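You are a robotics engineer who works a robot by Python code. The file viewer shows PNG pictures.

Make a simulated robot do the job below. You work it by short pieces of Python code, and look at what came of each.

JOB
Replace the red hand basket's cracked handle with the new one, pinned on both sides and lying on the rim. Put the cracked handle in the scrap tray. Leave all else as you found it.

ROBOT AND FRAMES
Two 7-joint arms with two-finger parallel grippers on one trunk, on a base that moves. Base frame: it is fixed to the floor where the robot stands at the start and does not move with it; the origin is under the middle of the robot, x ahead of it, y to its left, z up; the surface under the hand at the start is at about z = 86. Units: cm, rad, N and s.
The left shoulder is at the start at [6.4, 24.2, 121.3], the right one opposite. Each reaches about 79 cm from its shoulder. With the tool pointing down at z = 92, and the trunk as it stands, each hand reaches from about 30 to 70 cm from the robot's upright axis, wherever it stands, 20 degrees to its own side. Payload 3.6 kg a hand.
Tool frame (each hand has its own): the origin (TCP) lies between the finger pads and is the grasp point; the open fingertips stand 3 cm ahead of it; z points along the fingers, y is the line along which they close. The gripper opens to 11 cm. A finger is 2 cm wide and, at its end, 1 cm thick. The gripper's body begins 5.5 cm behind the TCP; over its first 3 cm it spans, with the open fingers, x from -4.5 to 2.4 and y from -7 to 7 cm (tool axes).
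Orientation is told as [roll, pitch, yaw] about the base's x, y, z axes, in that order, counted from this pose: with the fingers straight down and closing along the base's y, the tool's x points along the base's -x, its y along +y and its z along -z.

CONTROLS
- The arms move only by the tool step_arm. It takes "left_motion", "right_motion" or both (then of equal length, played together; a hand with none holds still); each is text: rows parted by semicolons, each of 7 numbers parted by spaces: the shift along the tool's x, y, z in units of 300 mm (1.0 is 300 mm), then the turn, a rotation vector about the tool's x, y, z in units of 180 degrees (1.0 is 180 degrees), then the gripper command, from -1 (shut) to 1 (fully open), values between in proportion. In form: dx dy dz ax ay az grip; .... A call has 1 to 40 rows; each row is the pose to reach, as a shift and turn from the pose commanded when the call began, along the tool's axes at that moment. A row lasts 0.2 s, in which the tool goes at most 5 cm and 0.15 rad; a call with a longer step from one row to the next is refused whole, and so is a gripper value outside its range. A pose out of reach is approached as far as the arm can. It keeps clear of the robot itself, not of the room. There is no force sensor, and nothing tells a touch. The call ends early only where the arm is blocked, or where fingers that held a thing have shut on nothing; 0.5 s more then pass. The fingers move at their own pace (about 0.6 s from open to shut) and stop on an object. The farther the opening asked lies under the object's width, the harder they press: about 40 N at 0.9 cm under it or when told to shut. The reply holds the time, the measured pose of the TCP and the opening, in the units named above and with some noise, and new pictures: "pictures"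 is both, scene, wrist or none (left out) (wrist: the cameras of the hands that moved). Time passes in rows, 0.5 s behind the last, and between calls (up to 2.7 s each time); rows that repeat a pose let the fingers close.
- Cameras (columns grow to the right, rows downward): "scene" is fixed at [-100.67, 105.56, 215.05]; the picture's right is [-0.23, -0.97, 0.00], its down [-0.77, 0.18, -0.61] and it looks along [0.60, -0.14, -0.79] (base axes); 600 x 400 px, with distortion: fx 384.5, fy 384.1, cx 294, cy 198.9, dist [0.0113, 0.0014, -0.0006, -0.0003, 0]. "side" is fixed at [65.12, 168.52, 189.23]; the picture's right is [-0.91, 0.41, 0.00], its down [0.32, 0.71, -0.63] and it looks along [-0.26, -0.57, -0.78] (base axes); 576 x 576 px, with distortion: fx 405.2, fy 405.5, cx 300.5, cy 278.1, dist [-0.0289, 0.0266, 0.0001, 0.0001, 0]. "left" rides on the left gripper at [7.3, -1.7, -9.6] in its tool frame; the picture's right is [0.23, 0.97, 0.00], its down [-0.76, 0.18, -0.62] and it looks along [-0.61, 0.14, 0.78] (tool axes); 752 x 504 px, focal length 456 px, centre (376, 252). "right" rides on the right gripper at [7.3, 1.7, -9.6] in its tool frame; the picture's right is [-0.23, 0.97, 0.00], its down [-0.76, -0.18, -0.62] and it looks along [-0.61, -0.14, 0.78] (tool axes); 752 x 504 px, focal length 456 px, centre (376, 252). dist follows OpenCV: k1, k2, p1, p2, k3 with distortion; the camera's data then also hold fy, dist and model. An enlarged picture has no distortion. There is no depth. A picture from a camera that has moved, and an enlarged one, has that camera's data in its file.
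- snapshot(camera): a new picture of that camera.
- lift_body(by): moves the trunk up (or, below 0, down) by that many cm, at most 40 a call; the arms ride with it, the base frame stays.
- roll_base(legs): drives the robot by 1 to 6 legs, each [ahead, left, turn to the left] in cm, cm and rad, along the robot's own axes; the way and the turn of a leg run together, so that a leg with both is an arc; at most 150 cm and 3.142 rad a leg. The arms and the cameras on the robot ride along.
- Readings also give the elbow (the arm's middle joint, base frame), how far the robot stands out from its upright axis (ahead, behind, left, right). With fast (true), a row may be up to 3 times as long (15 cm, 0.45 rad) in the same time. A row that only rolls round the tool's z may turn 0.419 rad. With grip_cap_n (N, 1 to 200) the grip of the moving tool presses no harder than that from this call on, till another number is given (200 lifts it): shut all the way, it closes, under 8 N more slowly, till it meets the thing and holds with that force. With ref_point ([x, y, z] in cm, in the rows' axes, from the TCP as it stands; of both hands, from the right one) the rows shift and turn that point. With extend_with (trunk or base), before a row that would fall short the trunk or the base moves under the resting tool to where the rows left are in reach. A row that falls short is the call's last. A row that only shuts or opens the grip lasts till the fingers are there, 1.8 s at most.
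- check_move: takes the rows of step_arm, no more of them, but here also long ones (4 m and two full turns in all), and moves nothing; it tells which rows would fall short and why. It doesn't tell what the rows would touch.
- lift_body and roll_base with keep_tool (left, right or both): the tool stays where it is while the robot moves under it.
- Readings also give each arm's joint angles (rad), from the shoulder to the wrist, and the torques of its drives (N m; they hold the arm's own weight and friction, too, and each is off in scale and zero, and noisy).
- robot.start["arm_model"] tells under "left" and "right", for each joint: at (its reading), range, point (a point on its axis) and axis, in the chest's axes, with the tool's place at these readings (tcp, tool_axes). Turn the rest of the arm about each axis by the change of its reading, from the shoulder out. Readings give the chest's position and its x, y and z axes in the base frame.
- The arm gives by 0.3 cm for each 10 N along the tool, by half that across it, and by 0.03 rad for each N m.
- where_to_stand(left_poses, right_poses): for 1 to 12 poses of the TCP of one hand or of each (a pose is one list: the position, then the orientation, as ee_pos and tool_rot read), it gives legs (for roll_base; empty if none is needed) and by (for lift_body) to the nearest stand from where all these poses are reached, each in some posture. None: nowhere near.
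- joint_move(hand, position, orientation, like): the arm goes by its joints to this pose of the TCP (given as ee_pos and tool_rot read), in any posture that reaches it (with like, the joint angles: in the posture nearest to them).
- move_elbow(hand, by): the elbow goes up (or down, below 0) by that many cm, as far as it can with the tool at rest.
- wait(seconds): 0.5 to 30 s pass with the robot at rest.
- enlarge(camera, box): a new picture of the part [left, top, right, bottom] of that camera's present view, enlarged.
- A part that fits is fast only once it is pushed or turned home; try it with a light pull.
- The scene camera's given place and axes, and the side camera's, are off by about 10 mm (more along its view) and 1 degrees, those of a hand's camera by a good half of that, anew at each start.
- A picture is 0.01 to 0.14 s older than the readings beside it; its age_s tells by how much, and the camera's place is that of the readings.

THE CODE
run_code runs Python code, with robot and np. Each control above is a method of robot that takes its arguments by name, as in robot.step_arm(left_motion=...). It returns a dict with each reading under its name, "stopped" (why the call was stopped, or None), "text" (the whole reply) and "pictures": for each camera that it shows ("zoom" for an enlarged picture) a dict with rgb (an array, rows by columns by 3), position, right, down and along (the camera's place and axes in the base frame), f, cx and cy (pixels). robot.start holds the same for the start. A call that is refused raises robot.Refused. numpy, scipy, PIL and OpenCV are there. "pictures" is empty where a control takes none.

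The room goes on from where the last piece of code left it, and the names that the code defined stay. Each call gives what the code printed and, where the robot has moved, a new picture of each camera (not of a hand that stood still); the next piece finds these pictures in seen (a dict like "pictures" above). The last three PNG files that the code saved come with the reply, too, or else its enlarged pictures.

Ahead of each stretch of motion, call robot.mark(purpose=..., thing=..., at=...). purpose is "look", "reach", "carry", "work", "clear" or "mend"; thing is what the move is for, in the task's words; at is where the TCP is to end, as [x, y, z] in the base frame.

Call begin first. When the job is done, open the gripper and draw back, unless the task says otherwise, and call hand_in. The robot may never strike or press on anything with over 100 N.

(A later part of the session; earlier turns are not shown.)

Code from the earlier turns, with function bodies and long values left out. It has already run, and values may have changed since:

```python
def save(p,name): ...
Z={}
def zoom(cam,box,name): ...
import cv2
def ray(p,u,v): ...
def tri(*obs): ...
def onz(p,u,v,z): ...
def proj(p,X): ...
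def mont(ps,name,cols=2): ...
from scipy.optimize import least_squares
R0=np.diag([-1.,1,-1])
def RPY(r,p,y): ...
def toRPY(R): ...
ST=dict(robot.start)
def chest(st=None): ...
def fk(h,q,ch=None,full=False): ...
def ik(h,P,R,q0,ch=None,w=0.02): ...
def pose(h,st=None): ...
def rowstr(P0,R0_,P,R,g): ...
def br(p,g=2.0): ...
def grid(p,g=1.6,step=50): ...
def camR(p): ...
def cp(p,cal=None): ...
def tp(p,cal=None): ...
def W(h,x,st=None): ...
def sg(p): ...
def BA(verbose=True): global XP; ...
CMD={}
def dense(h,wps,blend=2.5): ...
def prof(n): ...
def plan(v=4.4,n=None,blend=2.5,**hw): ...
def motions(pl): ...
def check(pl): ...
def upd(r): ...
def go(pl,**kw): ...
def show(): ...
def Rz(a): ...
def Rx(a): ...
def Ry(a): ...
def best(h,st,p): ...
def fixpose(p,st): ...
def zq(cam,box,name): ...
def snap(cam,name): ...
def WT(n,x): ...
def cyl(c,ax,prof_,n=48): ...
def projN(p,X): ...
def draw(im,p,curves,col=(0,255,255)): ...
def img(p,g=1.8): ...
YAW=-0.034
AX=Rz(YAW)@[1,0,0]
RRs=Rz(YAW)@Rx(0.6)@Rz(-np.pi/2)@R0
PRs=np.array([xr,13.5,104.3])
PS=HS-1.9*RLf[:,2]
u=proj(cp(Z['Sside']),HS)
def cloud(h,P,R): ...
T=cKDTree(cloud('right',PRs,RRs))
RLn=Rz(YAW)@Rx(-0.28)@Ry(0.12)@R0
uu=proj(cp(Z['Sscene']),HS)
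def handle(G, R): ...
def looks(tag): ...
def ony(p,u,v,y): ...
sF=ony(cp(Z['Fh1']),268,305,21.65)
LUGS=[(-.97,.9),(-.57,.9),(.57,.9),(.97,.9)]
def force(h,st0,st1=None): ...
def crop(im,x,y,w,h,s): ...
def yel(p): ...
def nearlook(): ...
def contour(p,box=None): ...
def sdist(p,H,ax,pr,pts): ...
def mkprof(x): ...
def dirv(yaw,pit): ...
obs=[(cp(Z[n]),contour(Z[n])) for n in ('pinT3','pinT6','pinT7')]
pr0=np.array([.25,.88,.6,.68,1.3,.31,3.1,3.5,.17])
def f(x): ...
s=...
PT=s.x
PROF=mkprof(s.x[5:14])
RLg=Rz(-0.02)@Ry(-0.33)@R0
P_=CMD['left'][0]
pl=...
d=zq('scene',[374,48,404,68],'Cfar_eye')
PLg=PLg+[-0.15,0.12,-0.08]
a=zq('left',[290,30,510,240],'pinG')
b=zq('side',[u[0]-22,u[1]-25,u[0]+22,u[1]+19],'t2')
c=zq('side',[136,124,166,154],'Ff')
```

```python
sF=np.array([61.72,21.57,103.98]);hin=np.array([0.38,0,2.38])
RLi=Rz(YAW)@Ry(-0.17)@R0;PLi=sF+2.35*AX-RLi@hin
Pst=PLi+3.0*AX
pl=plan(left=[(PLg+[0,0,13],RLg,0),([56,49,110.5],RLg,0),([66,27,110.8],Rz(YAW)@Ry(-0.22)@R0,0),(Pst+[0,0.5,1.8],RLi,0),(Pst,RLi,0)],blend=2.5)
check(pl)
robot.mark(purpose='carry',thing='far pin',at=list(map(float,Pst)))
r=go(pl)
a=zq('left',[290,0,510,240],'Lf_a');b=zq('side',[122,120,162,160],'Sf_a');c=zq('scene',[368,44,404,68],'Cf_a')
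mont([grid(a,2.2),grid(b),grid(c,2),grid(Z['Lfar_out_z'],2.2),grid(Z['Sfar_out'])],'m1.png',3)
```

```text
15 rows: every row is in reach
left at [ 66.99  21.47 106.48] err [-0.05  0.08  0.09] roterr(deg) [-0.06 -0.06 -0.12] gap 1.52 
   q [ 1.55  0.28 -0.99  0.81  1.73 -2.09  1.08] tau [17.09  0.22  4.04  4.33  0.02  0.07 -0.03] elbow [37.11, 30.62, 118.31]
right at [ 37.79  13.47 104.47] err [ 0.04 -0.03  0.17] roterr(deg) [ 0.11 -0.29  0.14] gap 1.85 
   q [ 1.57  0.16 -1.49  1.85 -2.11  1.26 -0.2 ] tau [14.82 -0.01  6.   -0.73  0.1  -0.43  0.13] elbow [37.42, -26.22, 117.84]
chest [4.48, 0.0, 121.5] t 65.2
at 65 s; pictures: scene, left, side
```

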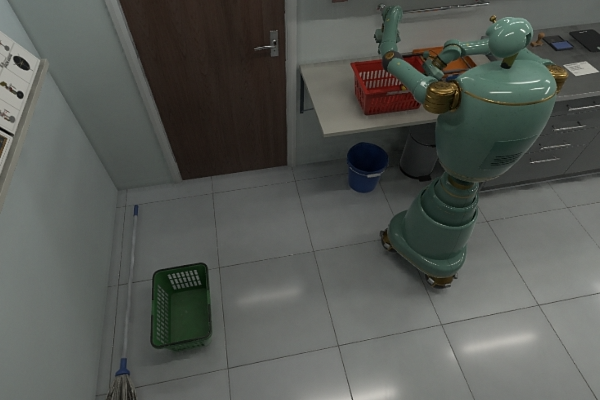

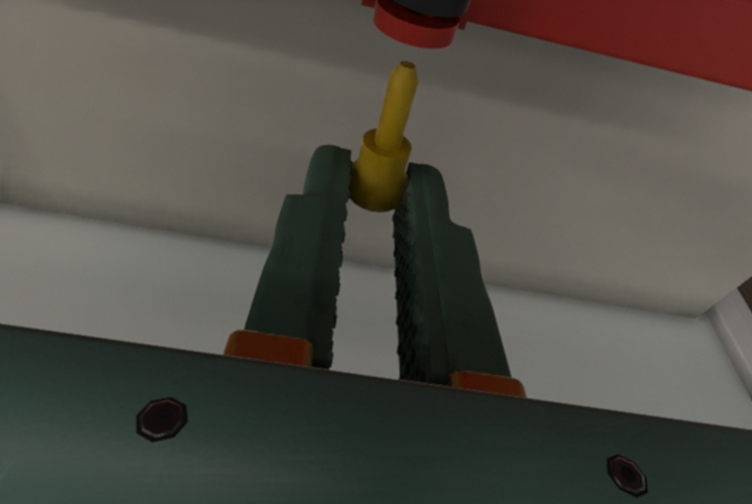

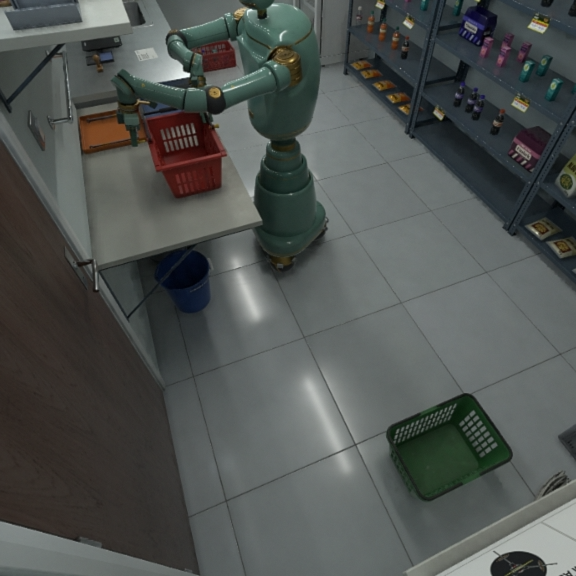

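```python
def sub(p,x,y,w,h,s,g=2.2,tool=False):
    q=tp(p) if tool else cp(p);q=dict(q);q['f']*=s;q['cx']=(q['cx']-x)*s;q['cy']=(q['cy']-y)*s;q['rgb']=crop(img(p,g),x,y,w,h,s);return q
qa=sub(Z['Lf_a'],270,0,280,330,2.2);qb=sub(Z['Sf_a'],190,230,280,150,3.4);qc=sub(Z['Lfar_out_z'],270,0,280,330,2.2);qd=sub(Z['Sfar_out'],190,230,280,150,3.4)
line=[np.array([sF-1*AX,sF+5*AX])]
mont([draw(grid(q,1),q,line+cyl(sF,AX,[(s_,.87) for s_,_ in LUGS])) for q in (qa,qb,qc,qd)],'m2.png')
```

```text
at 65 s; pictures: m2.png
```

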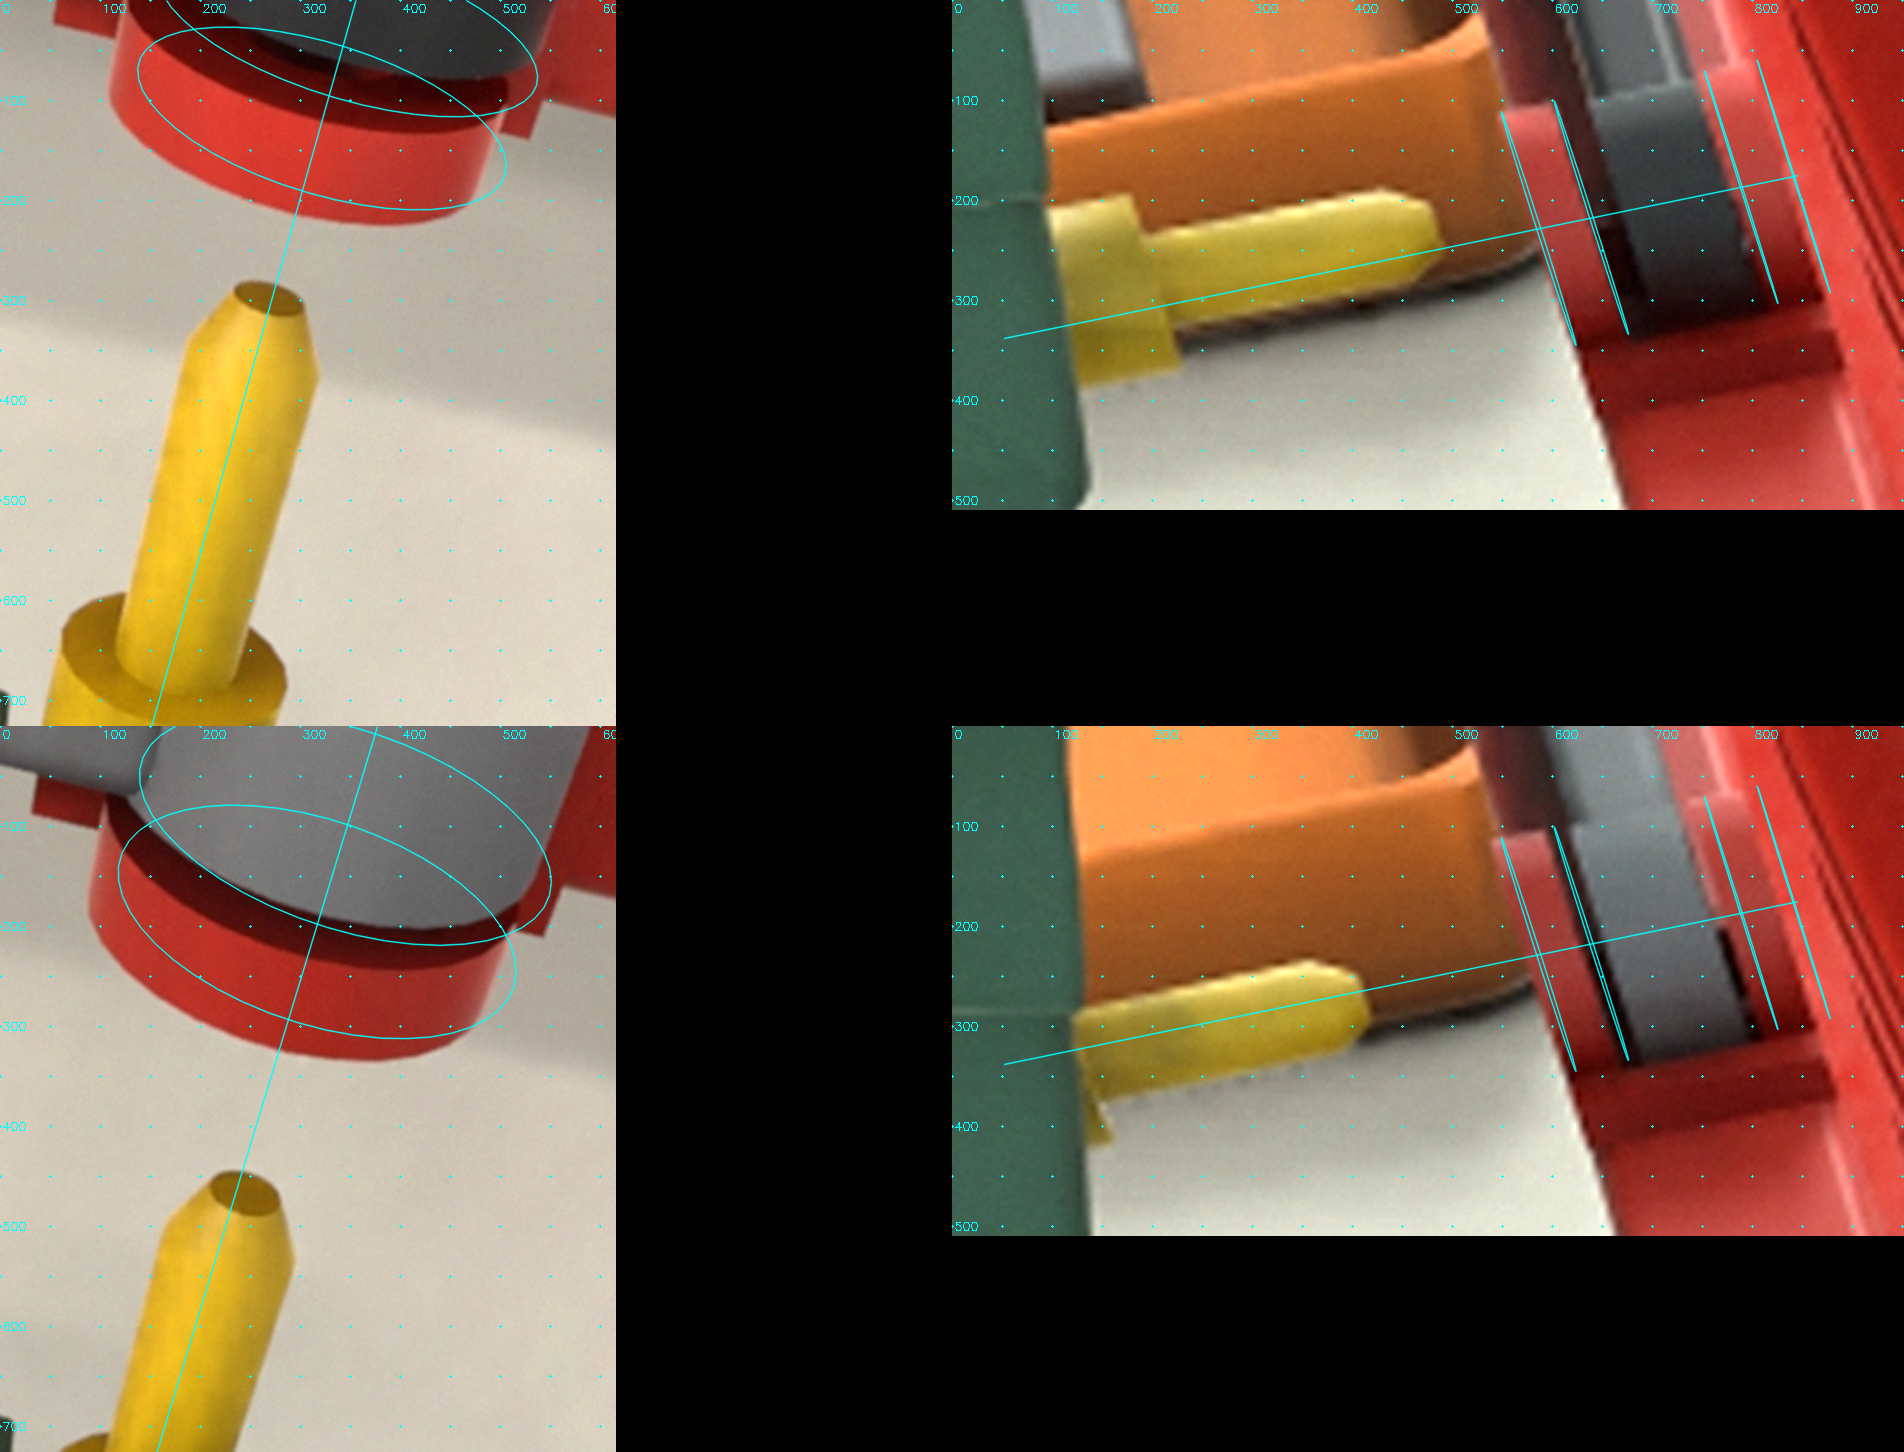

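```python
robot.mark(purpose='work',thing='far pin',at=list(map(float,PLi)))
P1=Pst+[0,-0.13,-0.23]-0.52*AX
r=go(plan(n=2,left=[(P1,RLi,0)]))
def farlook(dep=0):
    a=zq('left',[290,0,510,240],'Lf_b');b=zq('side',[122,120,162,160],'Sf_b')
    qa=sub(a,250,dep,280,330,2.2);qb=sub(b,210,230,280,150,3.4)
    mont([grid(qa,1),draw(grid(qb,1),qb,line)],'m1.png')
farlook()
```

```text
left at [ 66.47  21.34 106.14] err [-0.05  0.06 -0.02] roterr(deg) [-0.17 -0.05 -0.26] gap 1.52 
   q [ 1.54  0.3  -0.99  0.87  1.75 -2.1   1.11] tau [17.6  -0.17  4.04  3.44  0.06 -0.04 -0.09] elbow [36.83, 31.09, 118.31]
right at [ 37.78  13.47 104.46] err [ 0.03 -0.03  0.16] roterr(deg) [ 0.11 -0.29  0.14] gap 1.85 
   q [ 1.57  0.16 -1.49  1.85 -2.11  1.26 -0.2 ] tau [15.35  0.21  6.11 -0.38  0.12 -0.38  0.15] elbow [37.42, -26.22, 117.84]
chest [4.47, 0.0, 121.5] t 65.8
at 66 s; pictures: scene, left, side, m1.png
```

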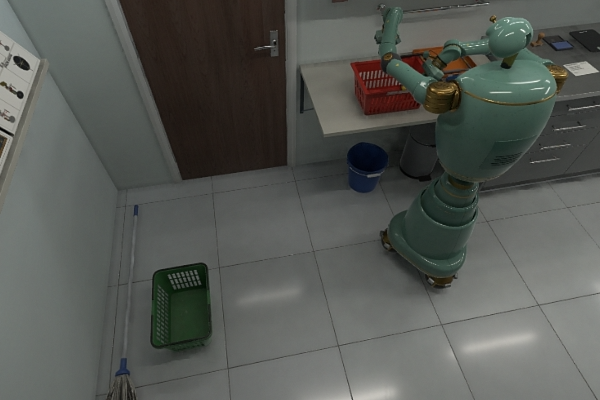

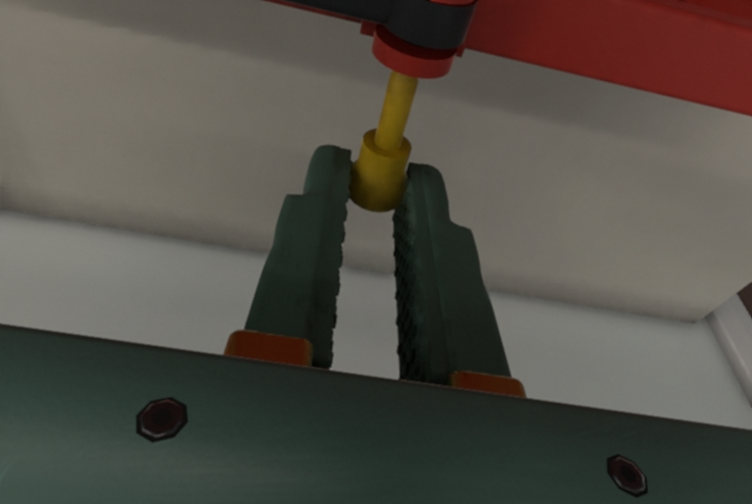

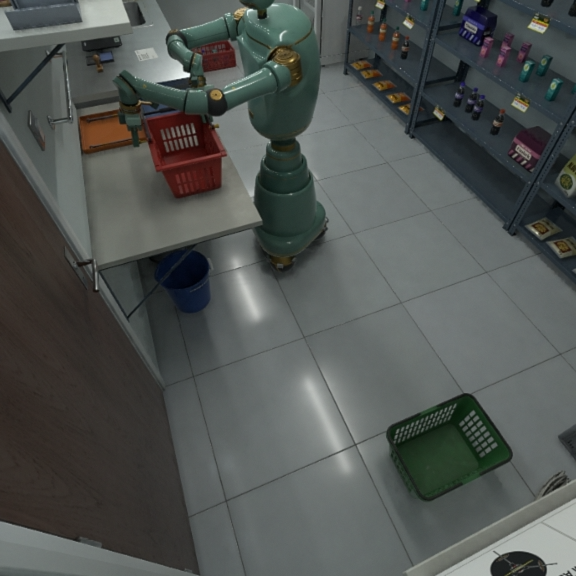

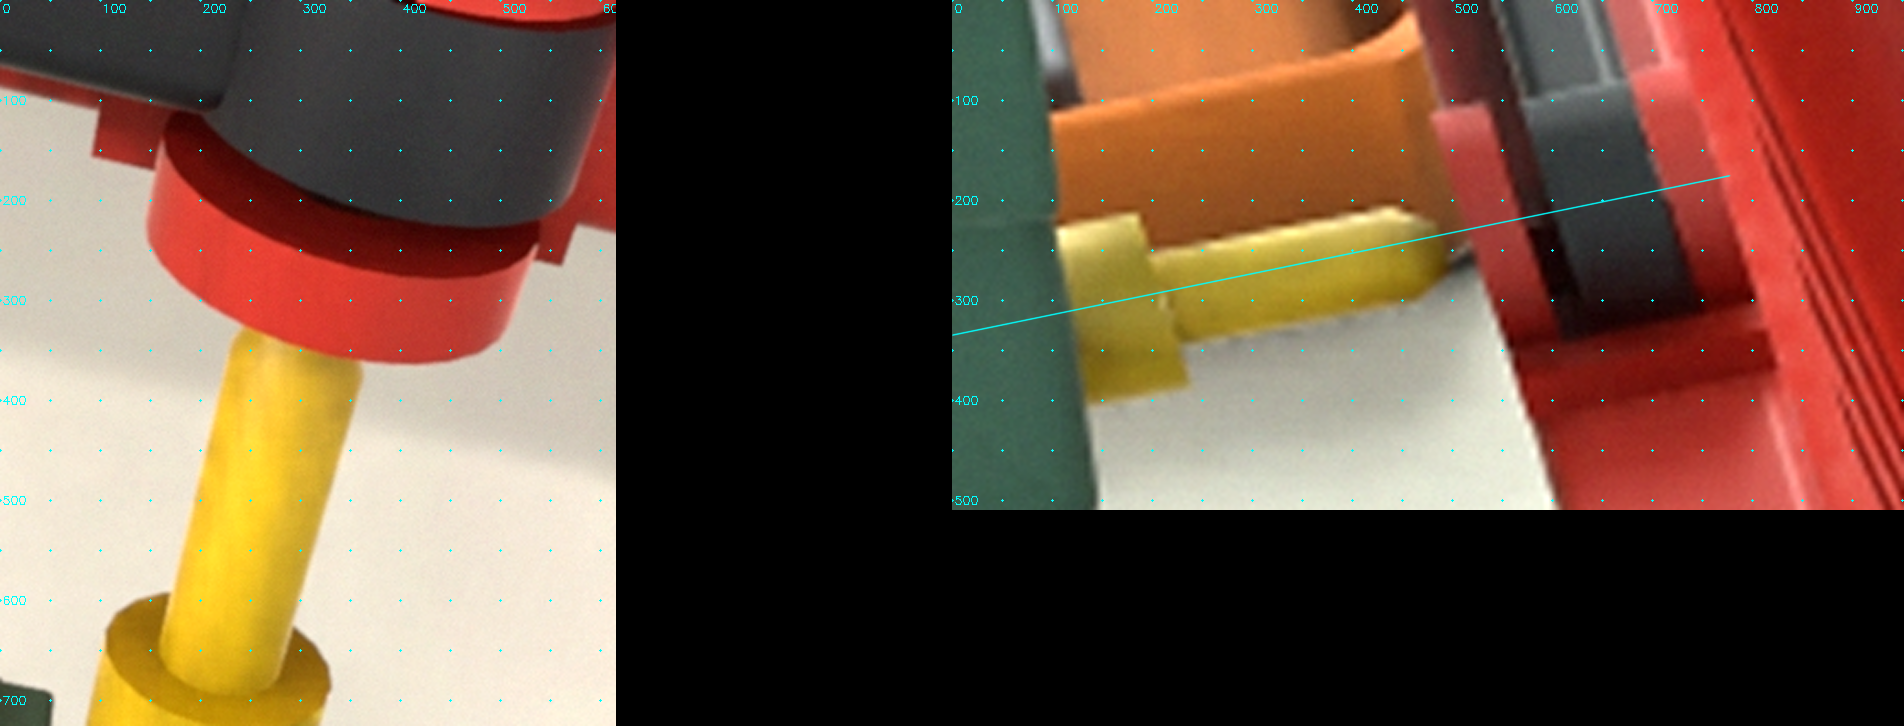

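```python
stB=dict(ST)
P2=P1+[0,0.02,0.08];PH=P2-2.3*AX
r=go({'left':[(P2-s_*AX,RLi,0) for s_ in (0.15,0.45,0.85,1.25,1.55,1.7)]})
print(force('left',stB),force('right',stB));farlook(40)
```

```text
left at [ 64.95  21.3  106.24] err [ 0.13 -0.05  0.  ] roterr(deg) [0.06 0.06 0.18] gap 1.52 
   q [ 1.51  0.36 -1.    1.    1.8  -2.16  1.22] tau [16.63 -0.57  4.51  4.49  0.76  0.02  0.1 ] elbow [36.24, 32.96, 117.12]
right at [ 37.71  13.46 104.45] err [-0.04 -0.04  0.15] roterr(deg) [-0.01 -0.19 -0.03] gap 1.85 
   q [ 1.57  0.16 -1.49  1.85 -2.11  1.26 -0.19] tau [15.5   1.42  6.22 -1.72 -0.44 -0.75  0.1 ] elbow [37.42, -26.22, 117.84]
chest [4.49, 0.0, 121.5] t 67.4
[-9.69 -0.27  0.57 -0.28 -0.78  0.15] [ 3.82  0.46 -1.25  0.34  0.08  0.13]
at 67 s; pictures: scene, left, side, m1.png
```

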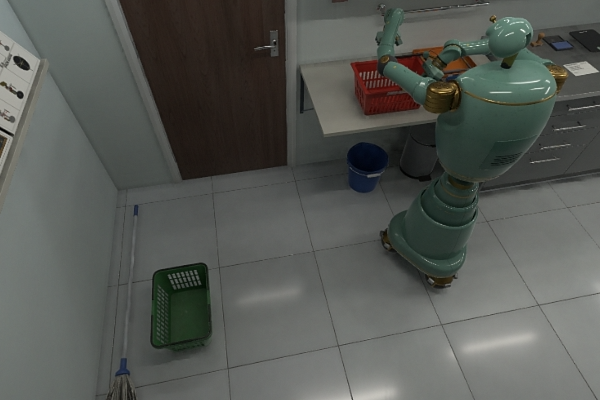

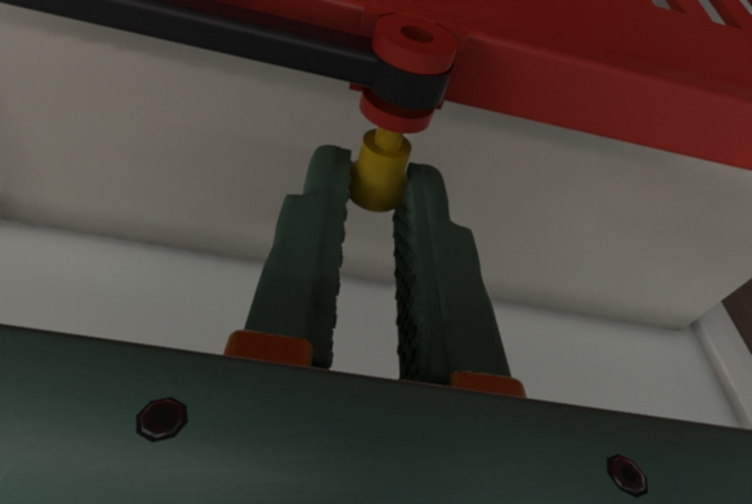

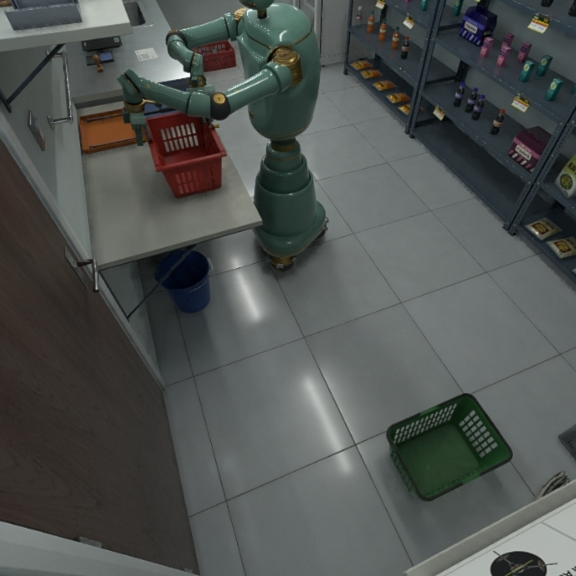

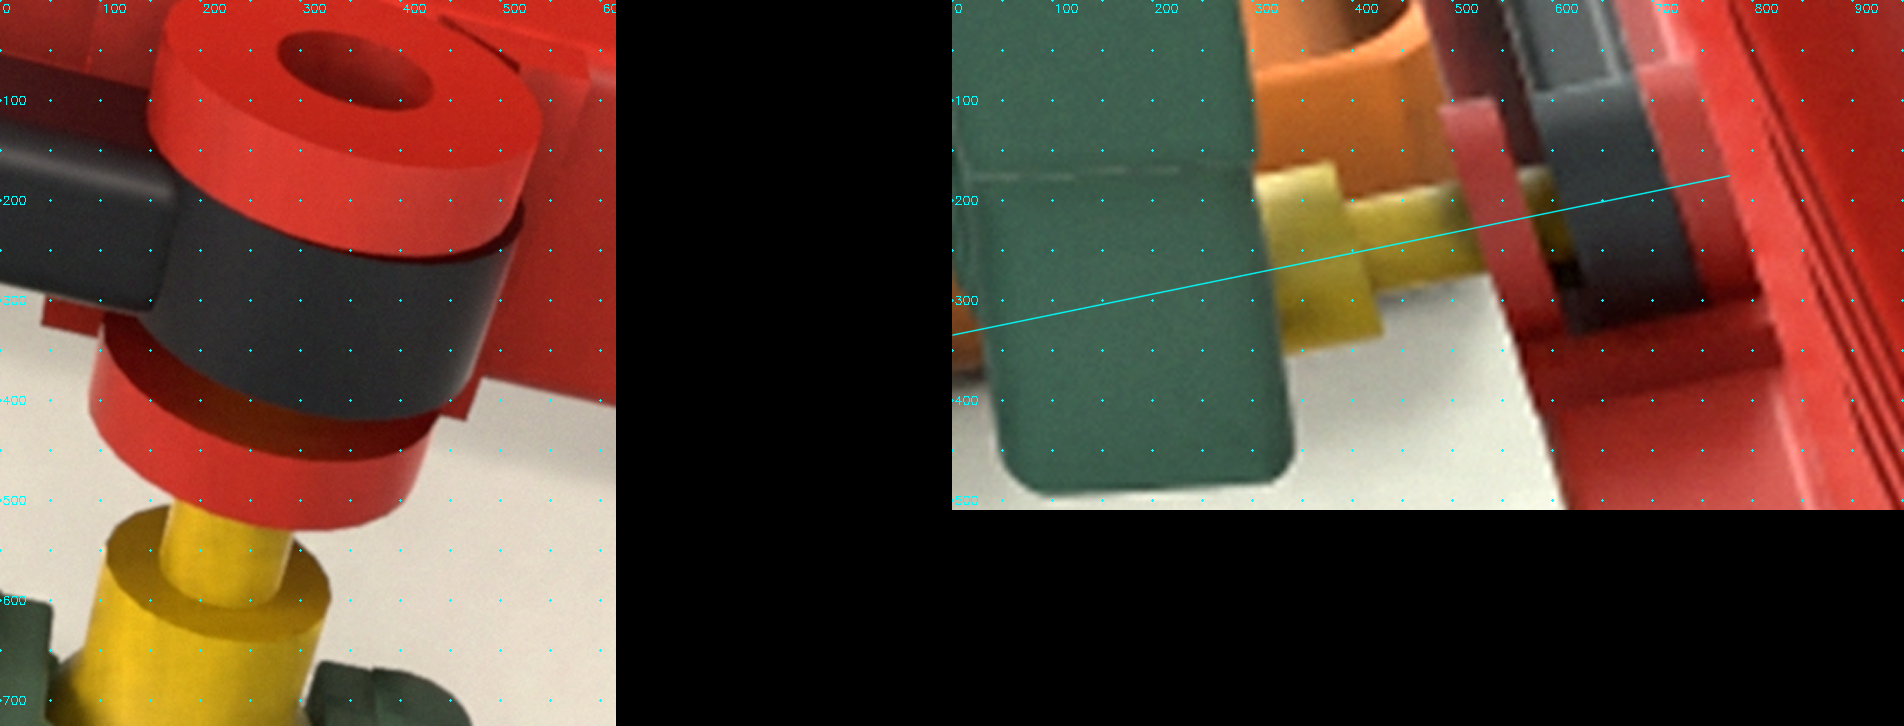

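```python
r=go(plan(n=6,left=[(PH-0.45*AX,RLi,0)],right=[(PRs+0.45*AX,Rz(0.006-0.042)@RRs,0)]))
print(force('left',stB),force('right',stB))
def farlook2():
    a=zq('left',[300,30,480,230],'t1');b=zq('side',[122,120,162,160],'t2');c=zq('side',[135,125,235,200],'t3')
    mont([grid(a,2),crop(img(b,2.2),260,230,220,150,3.4),grid(Z['Lfar_shut_z'],2),grid(c)],'m1.png')
farlook2()
```

```text
left at [ 64.04  21.41 106.2 ] err [ 0.27  0.02 -0.04] roterr(deg) [ 0.09 -0.58  0.25] gap 1.52 
   q [ 1.49  0.4  -1.    1.09  1.83 -2.17  1.27] tau [13.84 -2.1   3.84  5.07  2.5  -0.26  0.14] elbow [35.91, 34.1, 116.71]
right at [ 37.53  13.31 104.54] err [-0.67 -0.17  0.24] roterr(deg) [-0.1   0.24  1.87] gap 1.86 
   q [ 1.57  0.16 -1.49  1.85 -2.11  1.26 -0.18] tau [18.54  5.12  6.59 -9.74 -2.87 -0.74  0.82] elbow [37.42, -26.22, 117.84]
chest [4.48, 0.0, 121.5] t 68.8
[-20.75  -1.9    0.48  -0.34  -0.07   0.17] [22.89 12.22 -1.94 -1.71  0.8  -0.3 ]
at 69 s; pictures: scene, left, side, m1.png
```

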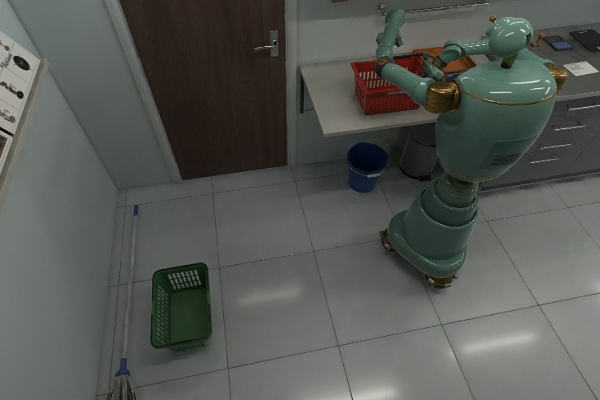

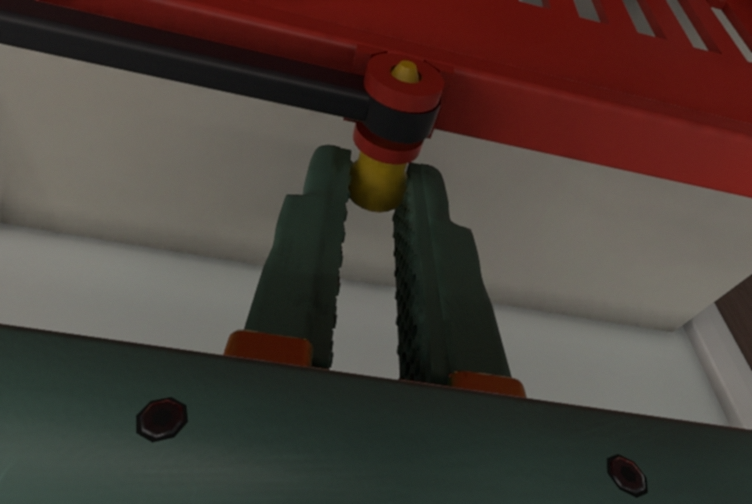

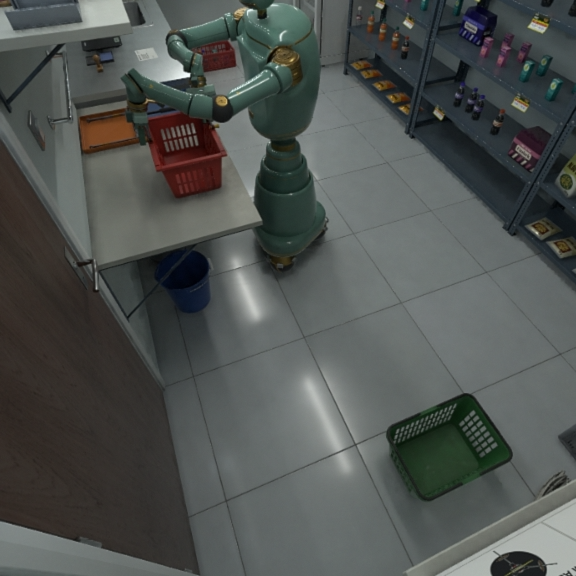

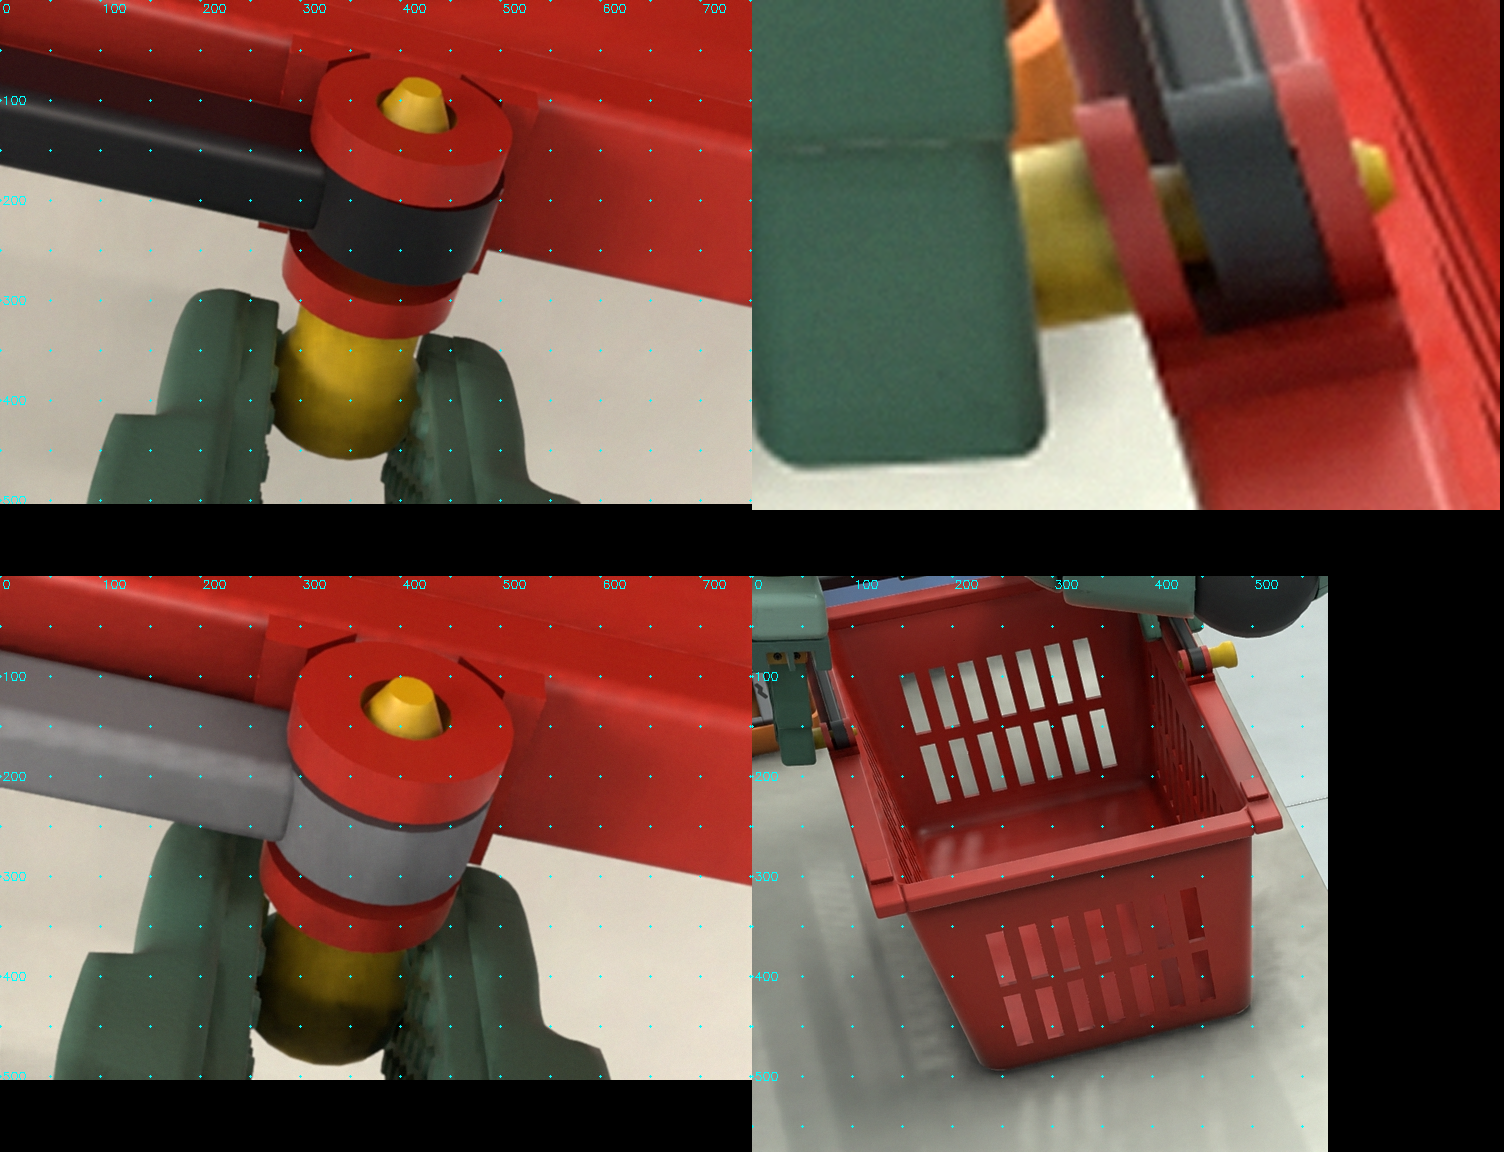

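```python
robot.mark(purpose='work',thing='far pin, light pull',at=list(map(float,PH+0.18*AX)))
r=go(plan(n=4,left=[(PH+0.18*AX,RLi,0)],right=[(PRs,Rz(0.004)@RRs,0)]))
print(force('left',stB),force('right',stB));farlook2()
```

```text
left at [ 64.29  21.37 106.24] err [-0.11  0.    0.  ] roterr(deg) [0.07 0.4  0.18] gap 1.52 
   q [ 1.5   0.38 -1.    1.04  1.83 -2.18  1.25] tau [17.66 -0.38  4.81  3.49 -0.32  0.16  0.12] elbow [36.37, 33.17, 117.03]
right at [ 37.85  13.37 104.56] err [ 0.1  -0.13  0.26] roterr(deg) [-0.16  0.24 -0.19] gap 1.86 
   q [ 1.57  0.16 -1.49  1.84 -2.1   1.26 -0.2 ] tau [15.8  -1.22  5.94  1.21  0.33 -0.26 -0.16] elbow [37.42, -26.22, 117.84]
chest [4.48, -0.01, 121.5] t 69.9
[ 1.86 -0.35  0.56  0.07 -0.24  0.22] [-3.87 -0.31  1.09 -0.32 -0.46  0.05]
at 70 s; pictures: scene, left, side, m1.png
```

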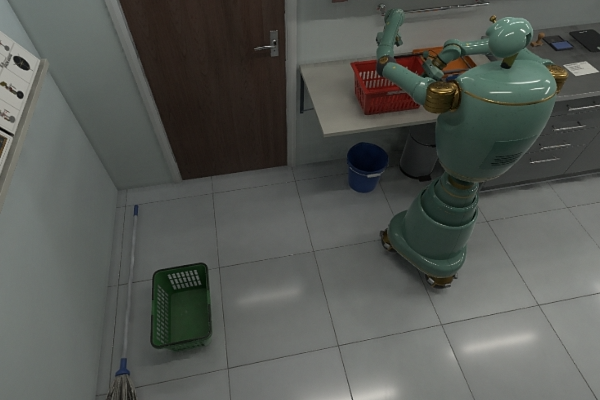

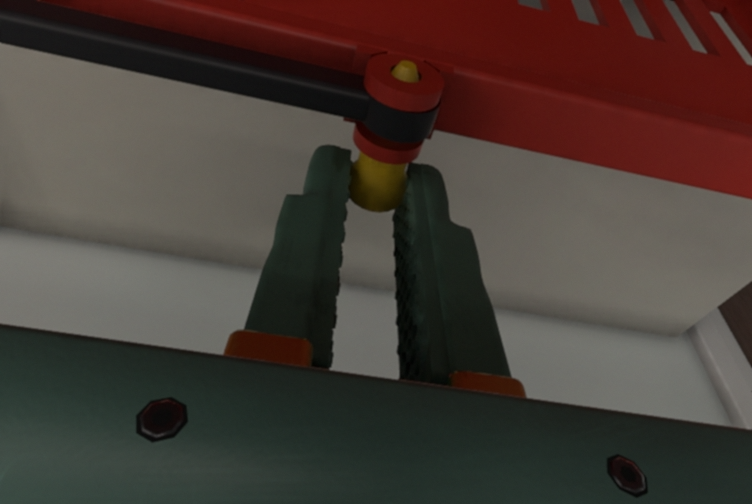

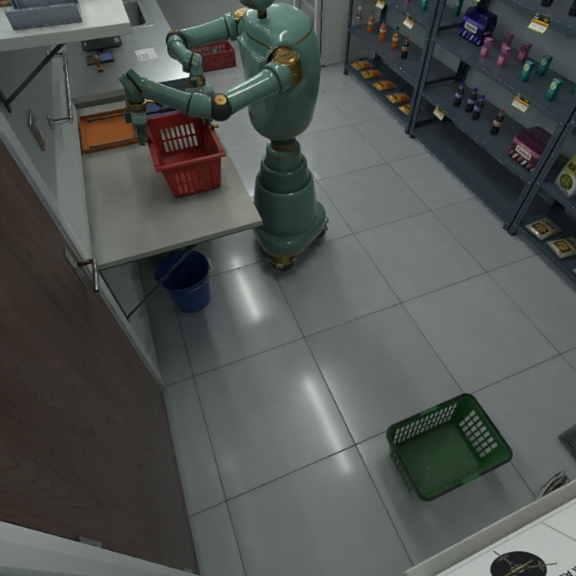

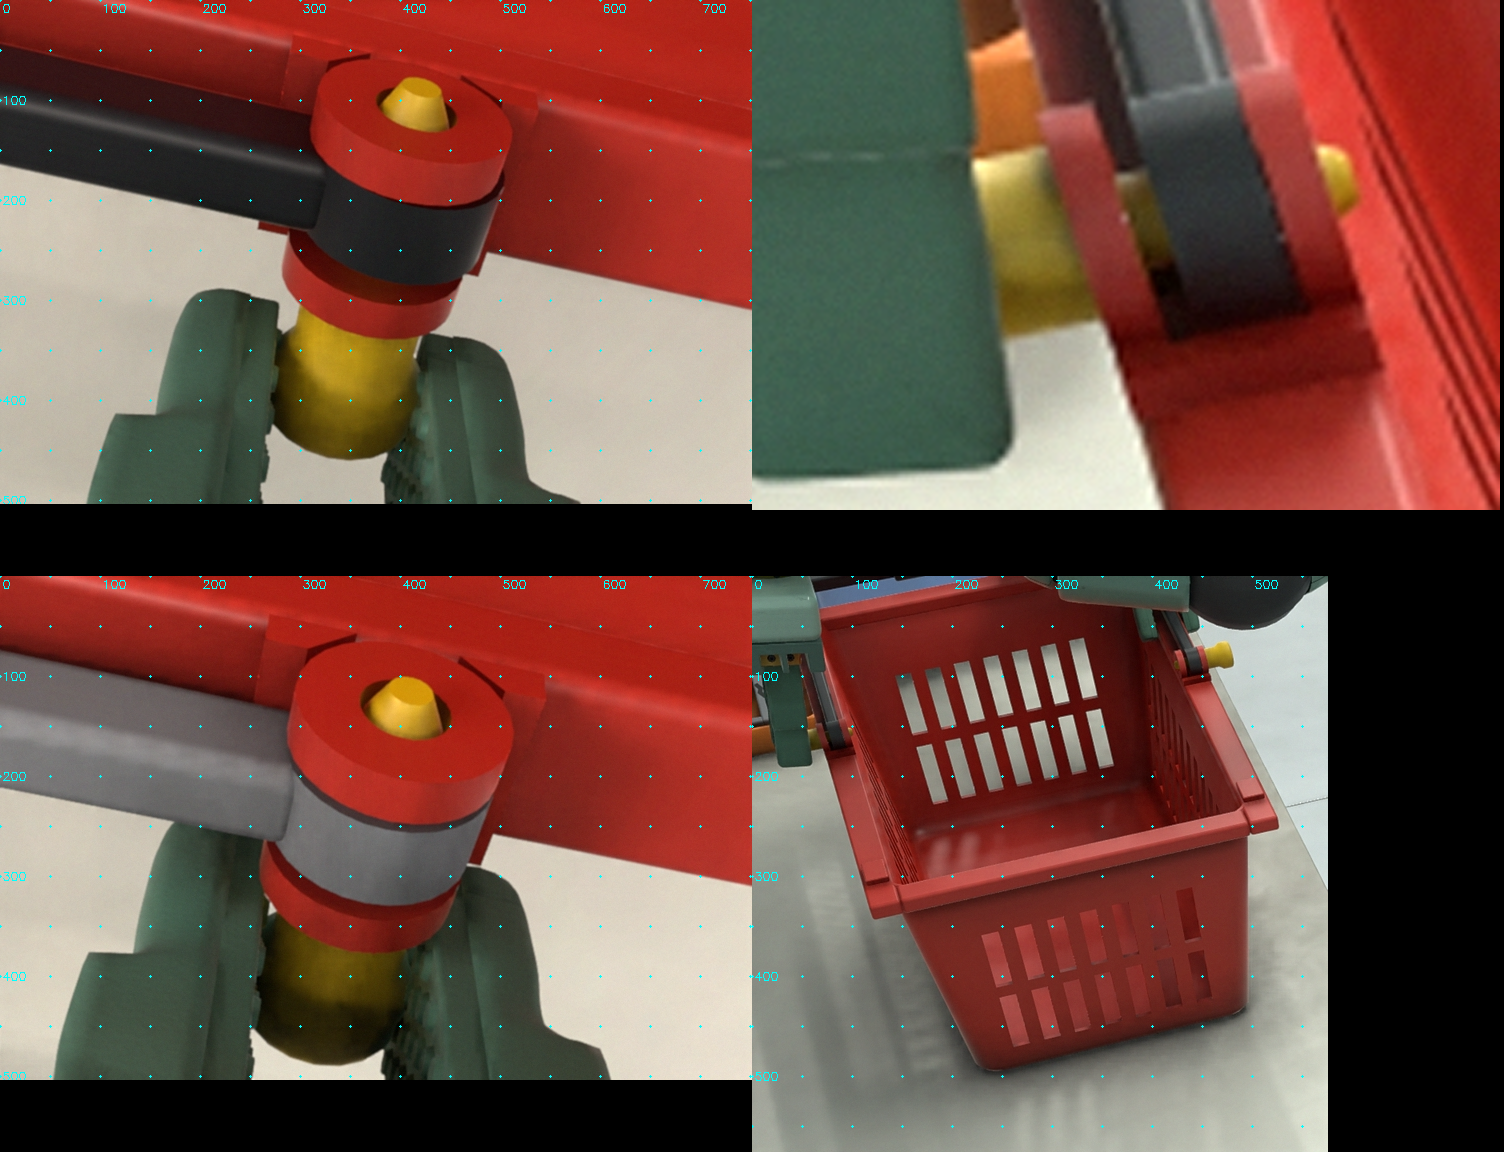

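```python
PL_,RL_=CMD['left'];PR_,RR_=CMD['right']
pl=plan(left=[(PL_+[0,0,6],RL_,4),([48,42,118],RL_,11)],right=[(PR_-6.5*RR_[:,2],RR_,4.5),([39,-4,118],RR_,11)],blend=2)
pl['left']=[(PL_,RL_,3.2)]+[(P,R,max(g,3.2)) for P,R,g in pl['left']]
pl['right']=[(PR_,RR_,3.8)]+[(P,R,max(g,3.8)) for P,R,g in pl['right']]
check(pl)
robot.mark(purpose='clear',thing='red hand basket',at=[48.,42.,118.])
r=go(pl)
a=zq('side',[132,124,168,160],'t1');b=zq('side',[196,108,232,144],'t2');c=zq('side',[70,60,240,230],'t3');d=zq('scene',[340,30,490,130],'t4');e=zq('scene',[372,40,432,80],'t5')
mont([img(x,1.6) for x in (a,b,c,d,e,Z['c'])],'m1.png',3)
```

```text
12 rows: every row is in reach
left at [ 48.01  42.11 117.92] err [ 0.01  0.11 -0.08] roterr(deg) [-0.11  0.06  0.1 ] gap 11.02 
   q [ 1.68  1.15 -1.04  1.65  2.52 -2.51  1.42] tau [10.78 -0.56  5.46  0.01  0.07 -0.08  0.04] elbow [21.51, 51.88, 122.59]
right at [ 39.13  -4.2  118.13] err [ 0.13 -0.2   0.13] roterr(deg) [ 0.17 -0.1  -0.19] gap 11.0 
   q [ 1.77  0.67 -1.23  2.06 -1.71  1.52 -0.54] tau [14.3   0.49  4.49 -3.46  0.05 -0.21  0.04] elbow [32.36, -41.62, 124.23]
chest [4.48, 0.04, 121.51] t 73.0
at 73 s; pictures: scene, right, left, side, m1.png
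```

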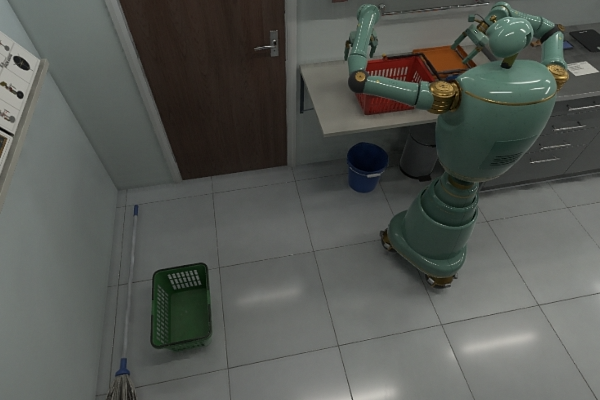

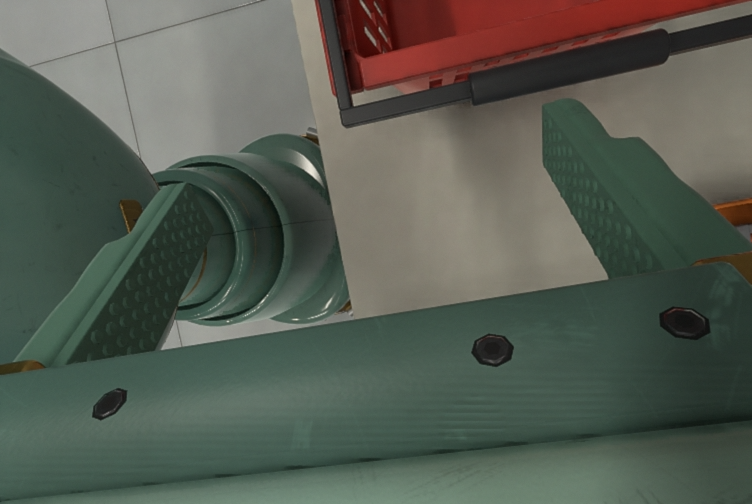

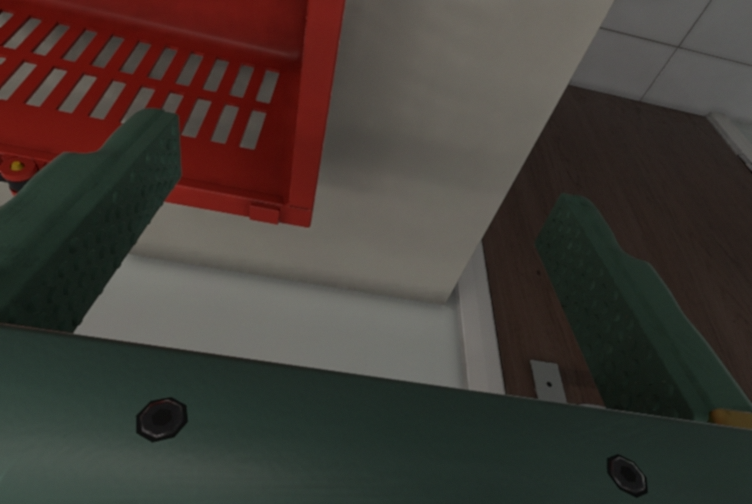

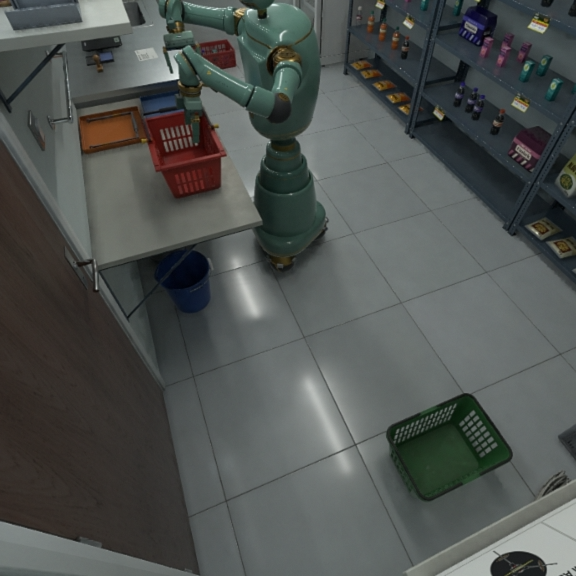

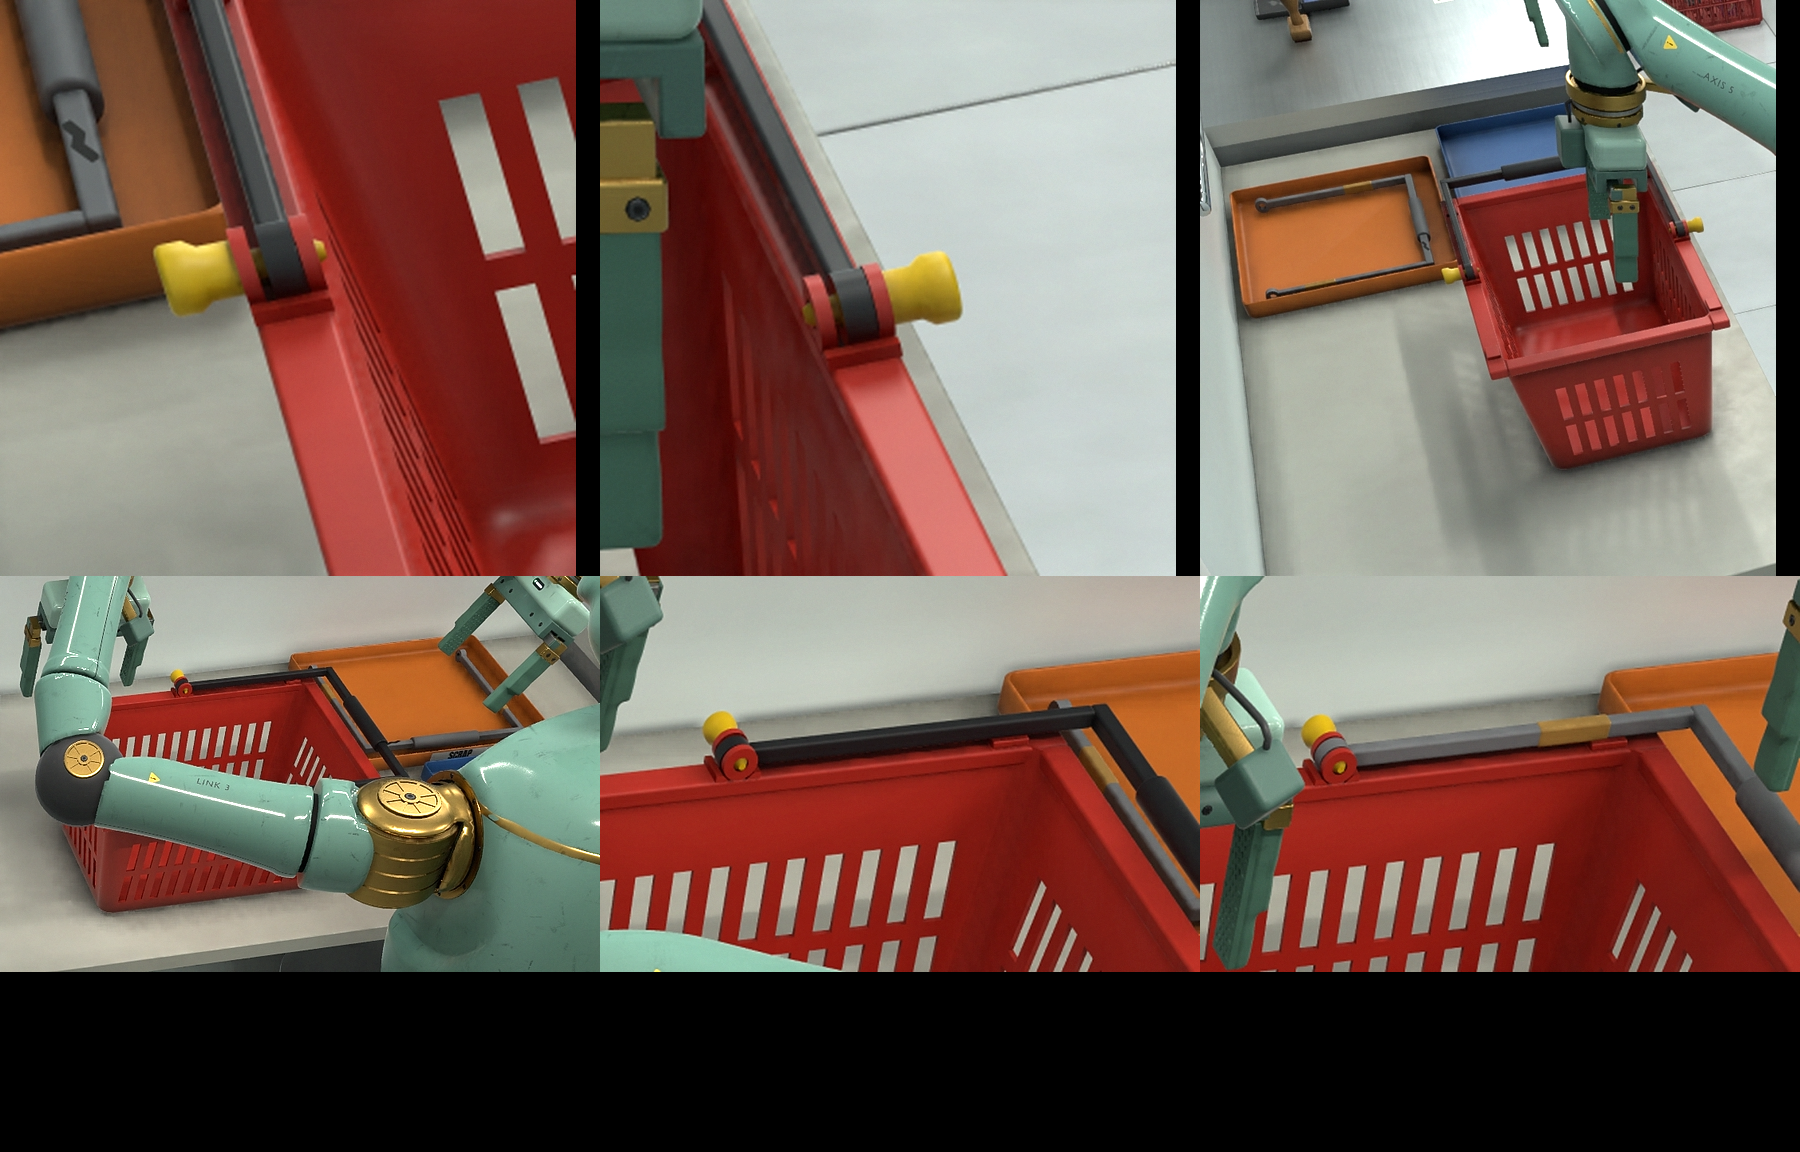

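Request:
hand_in()

```text
Handed in.
```

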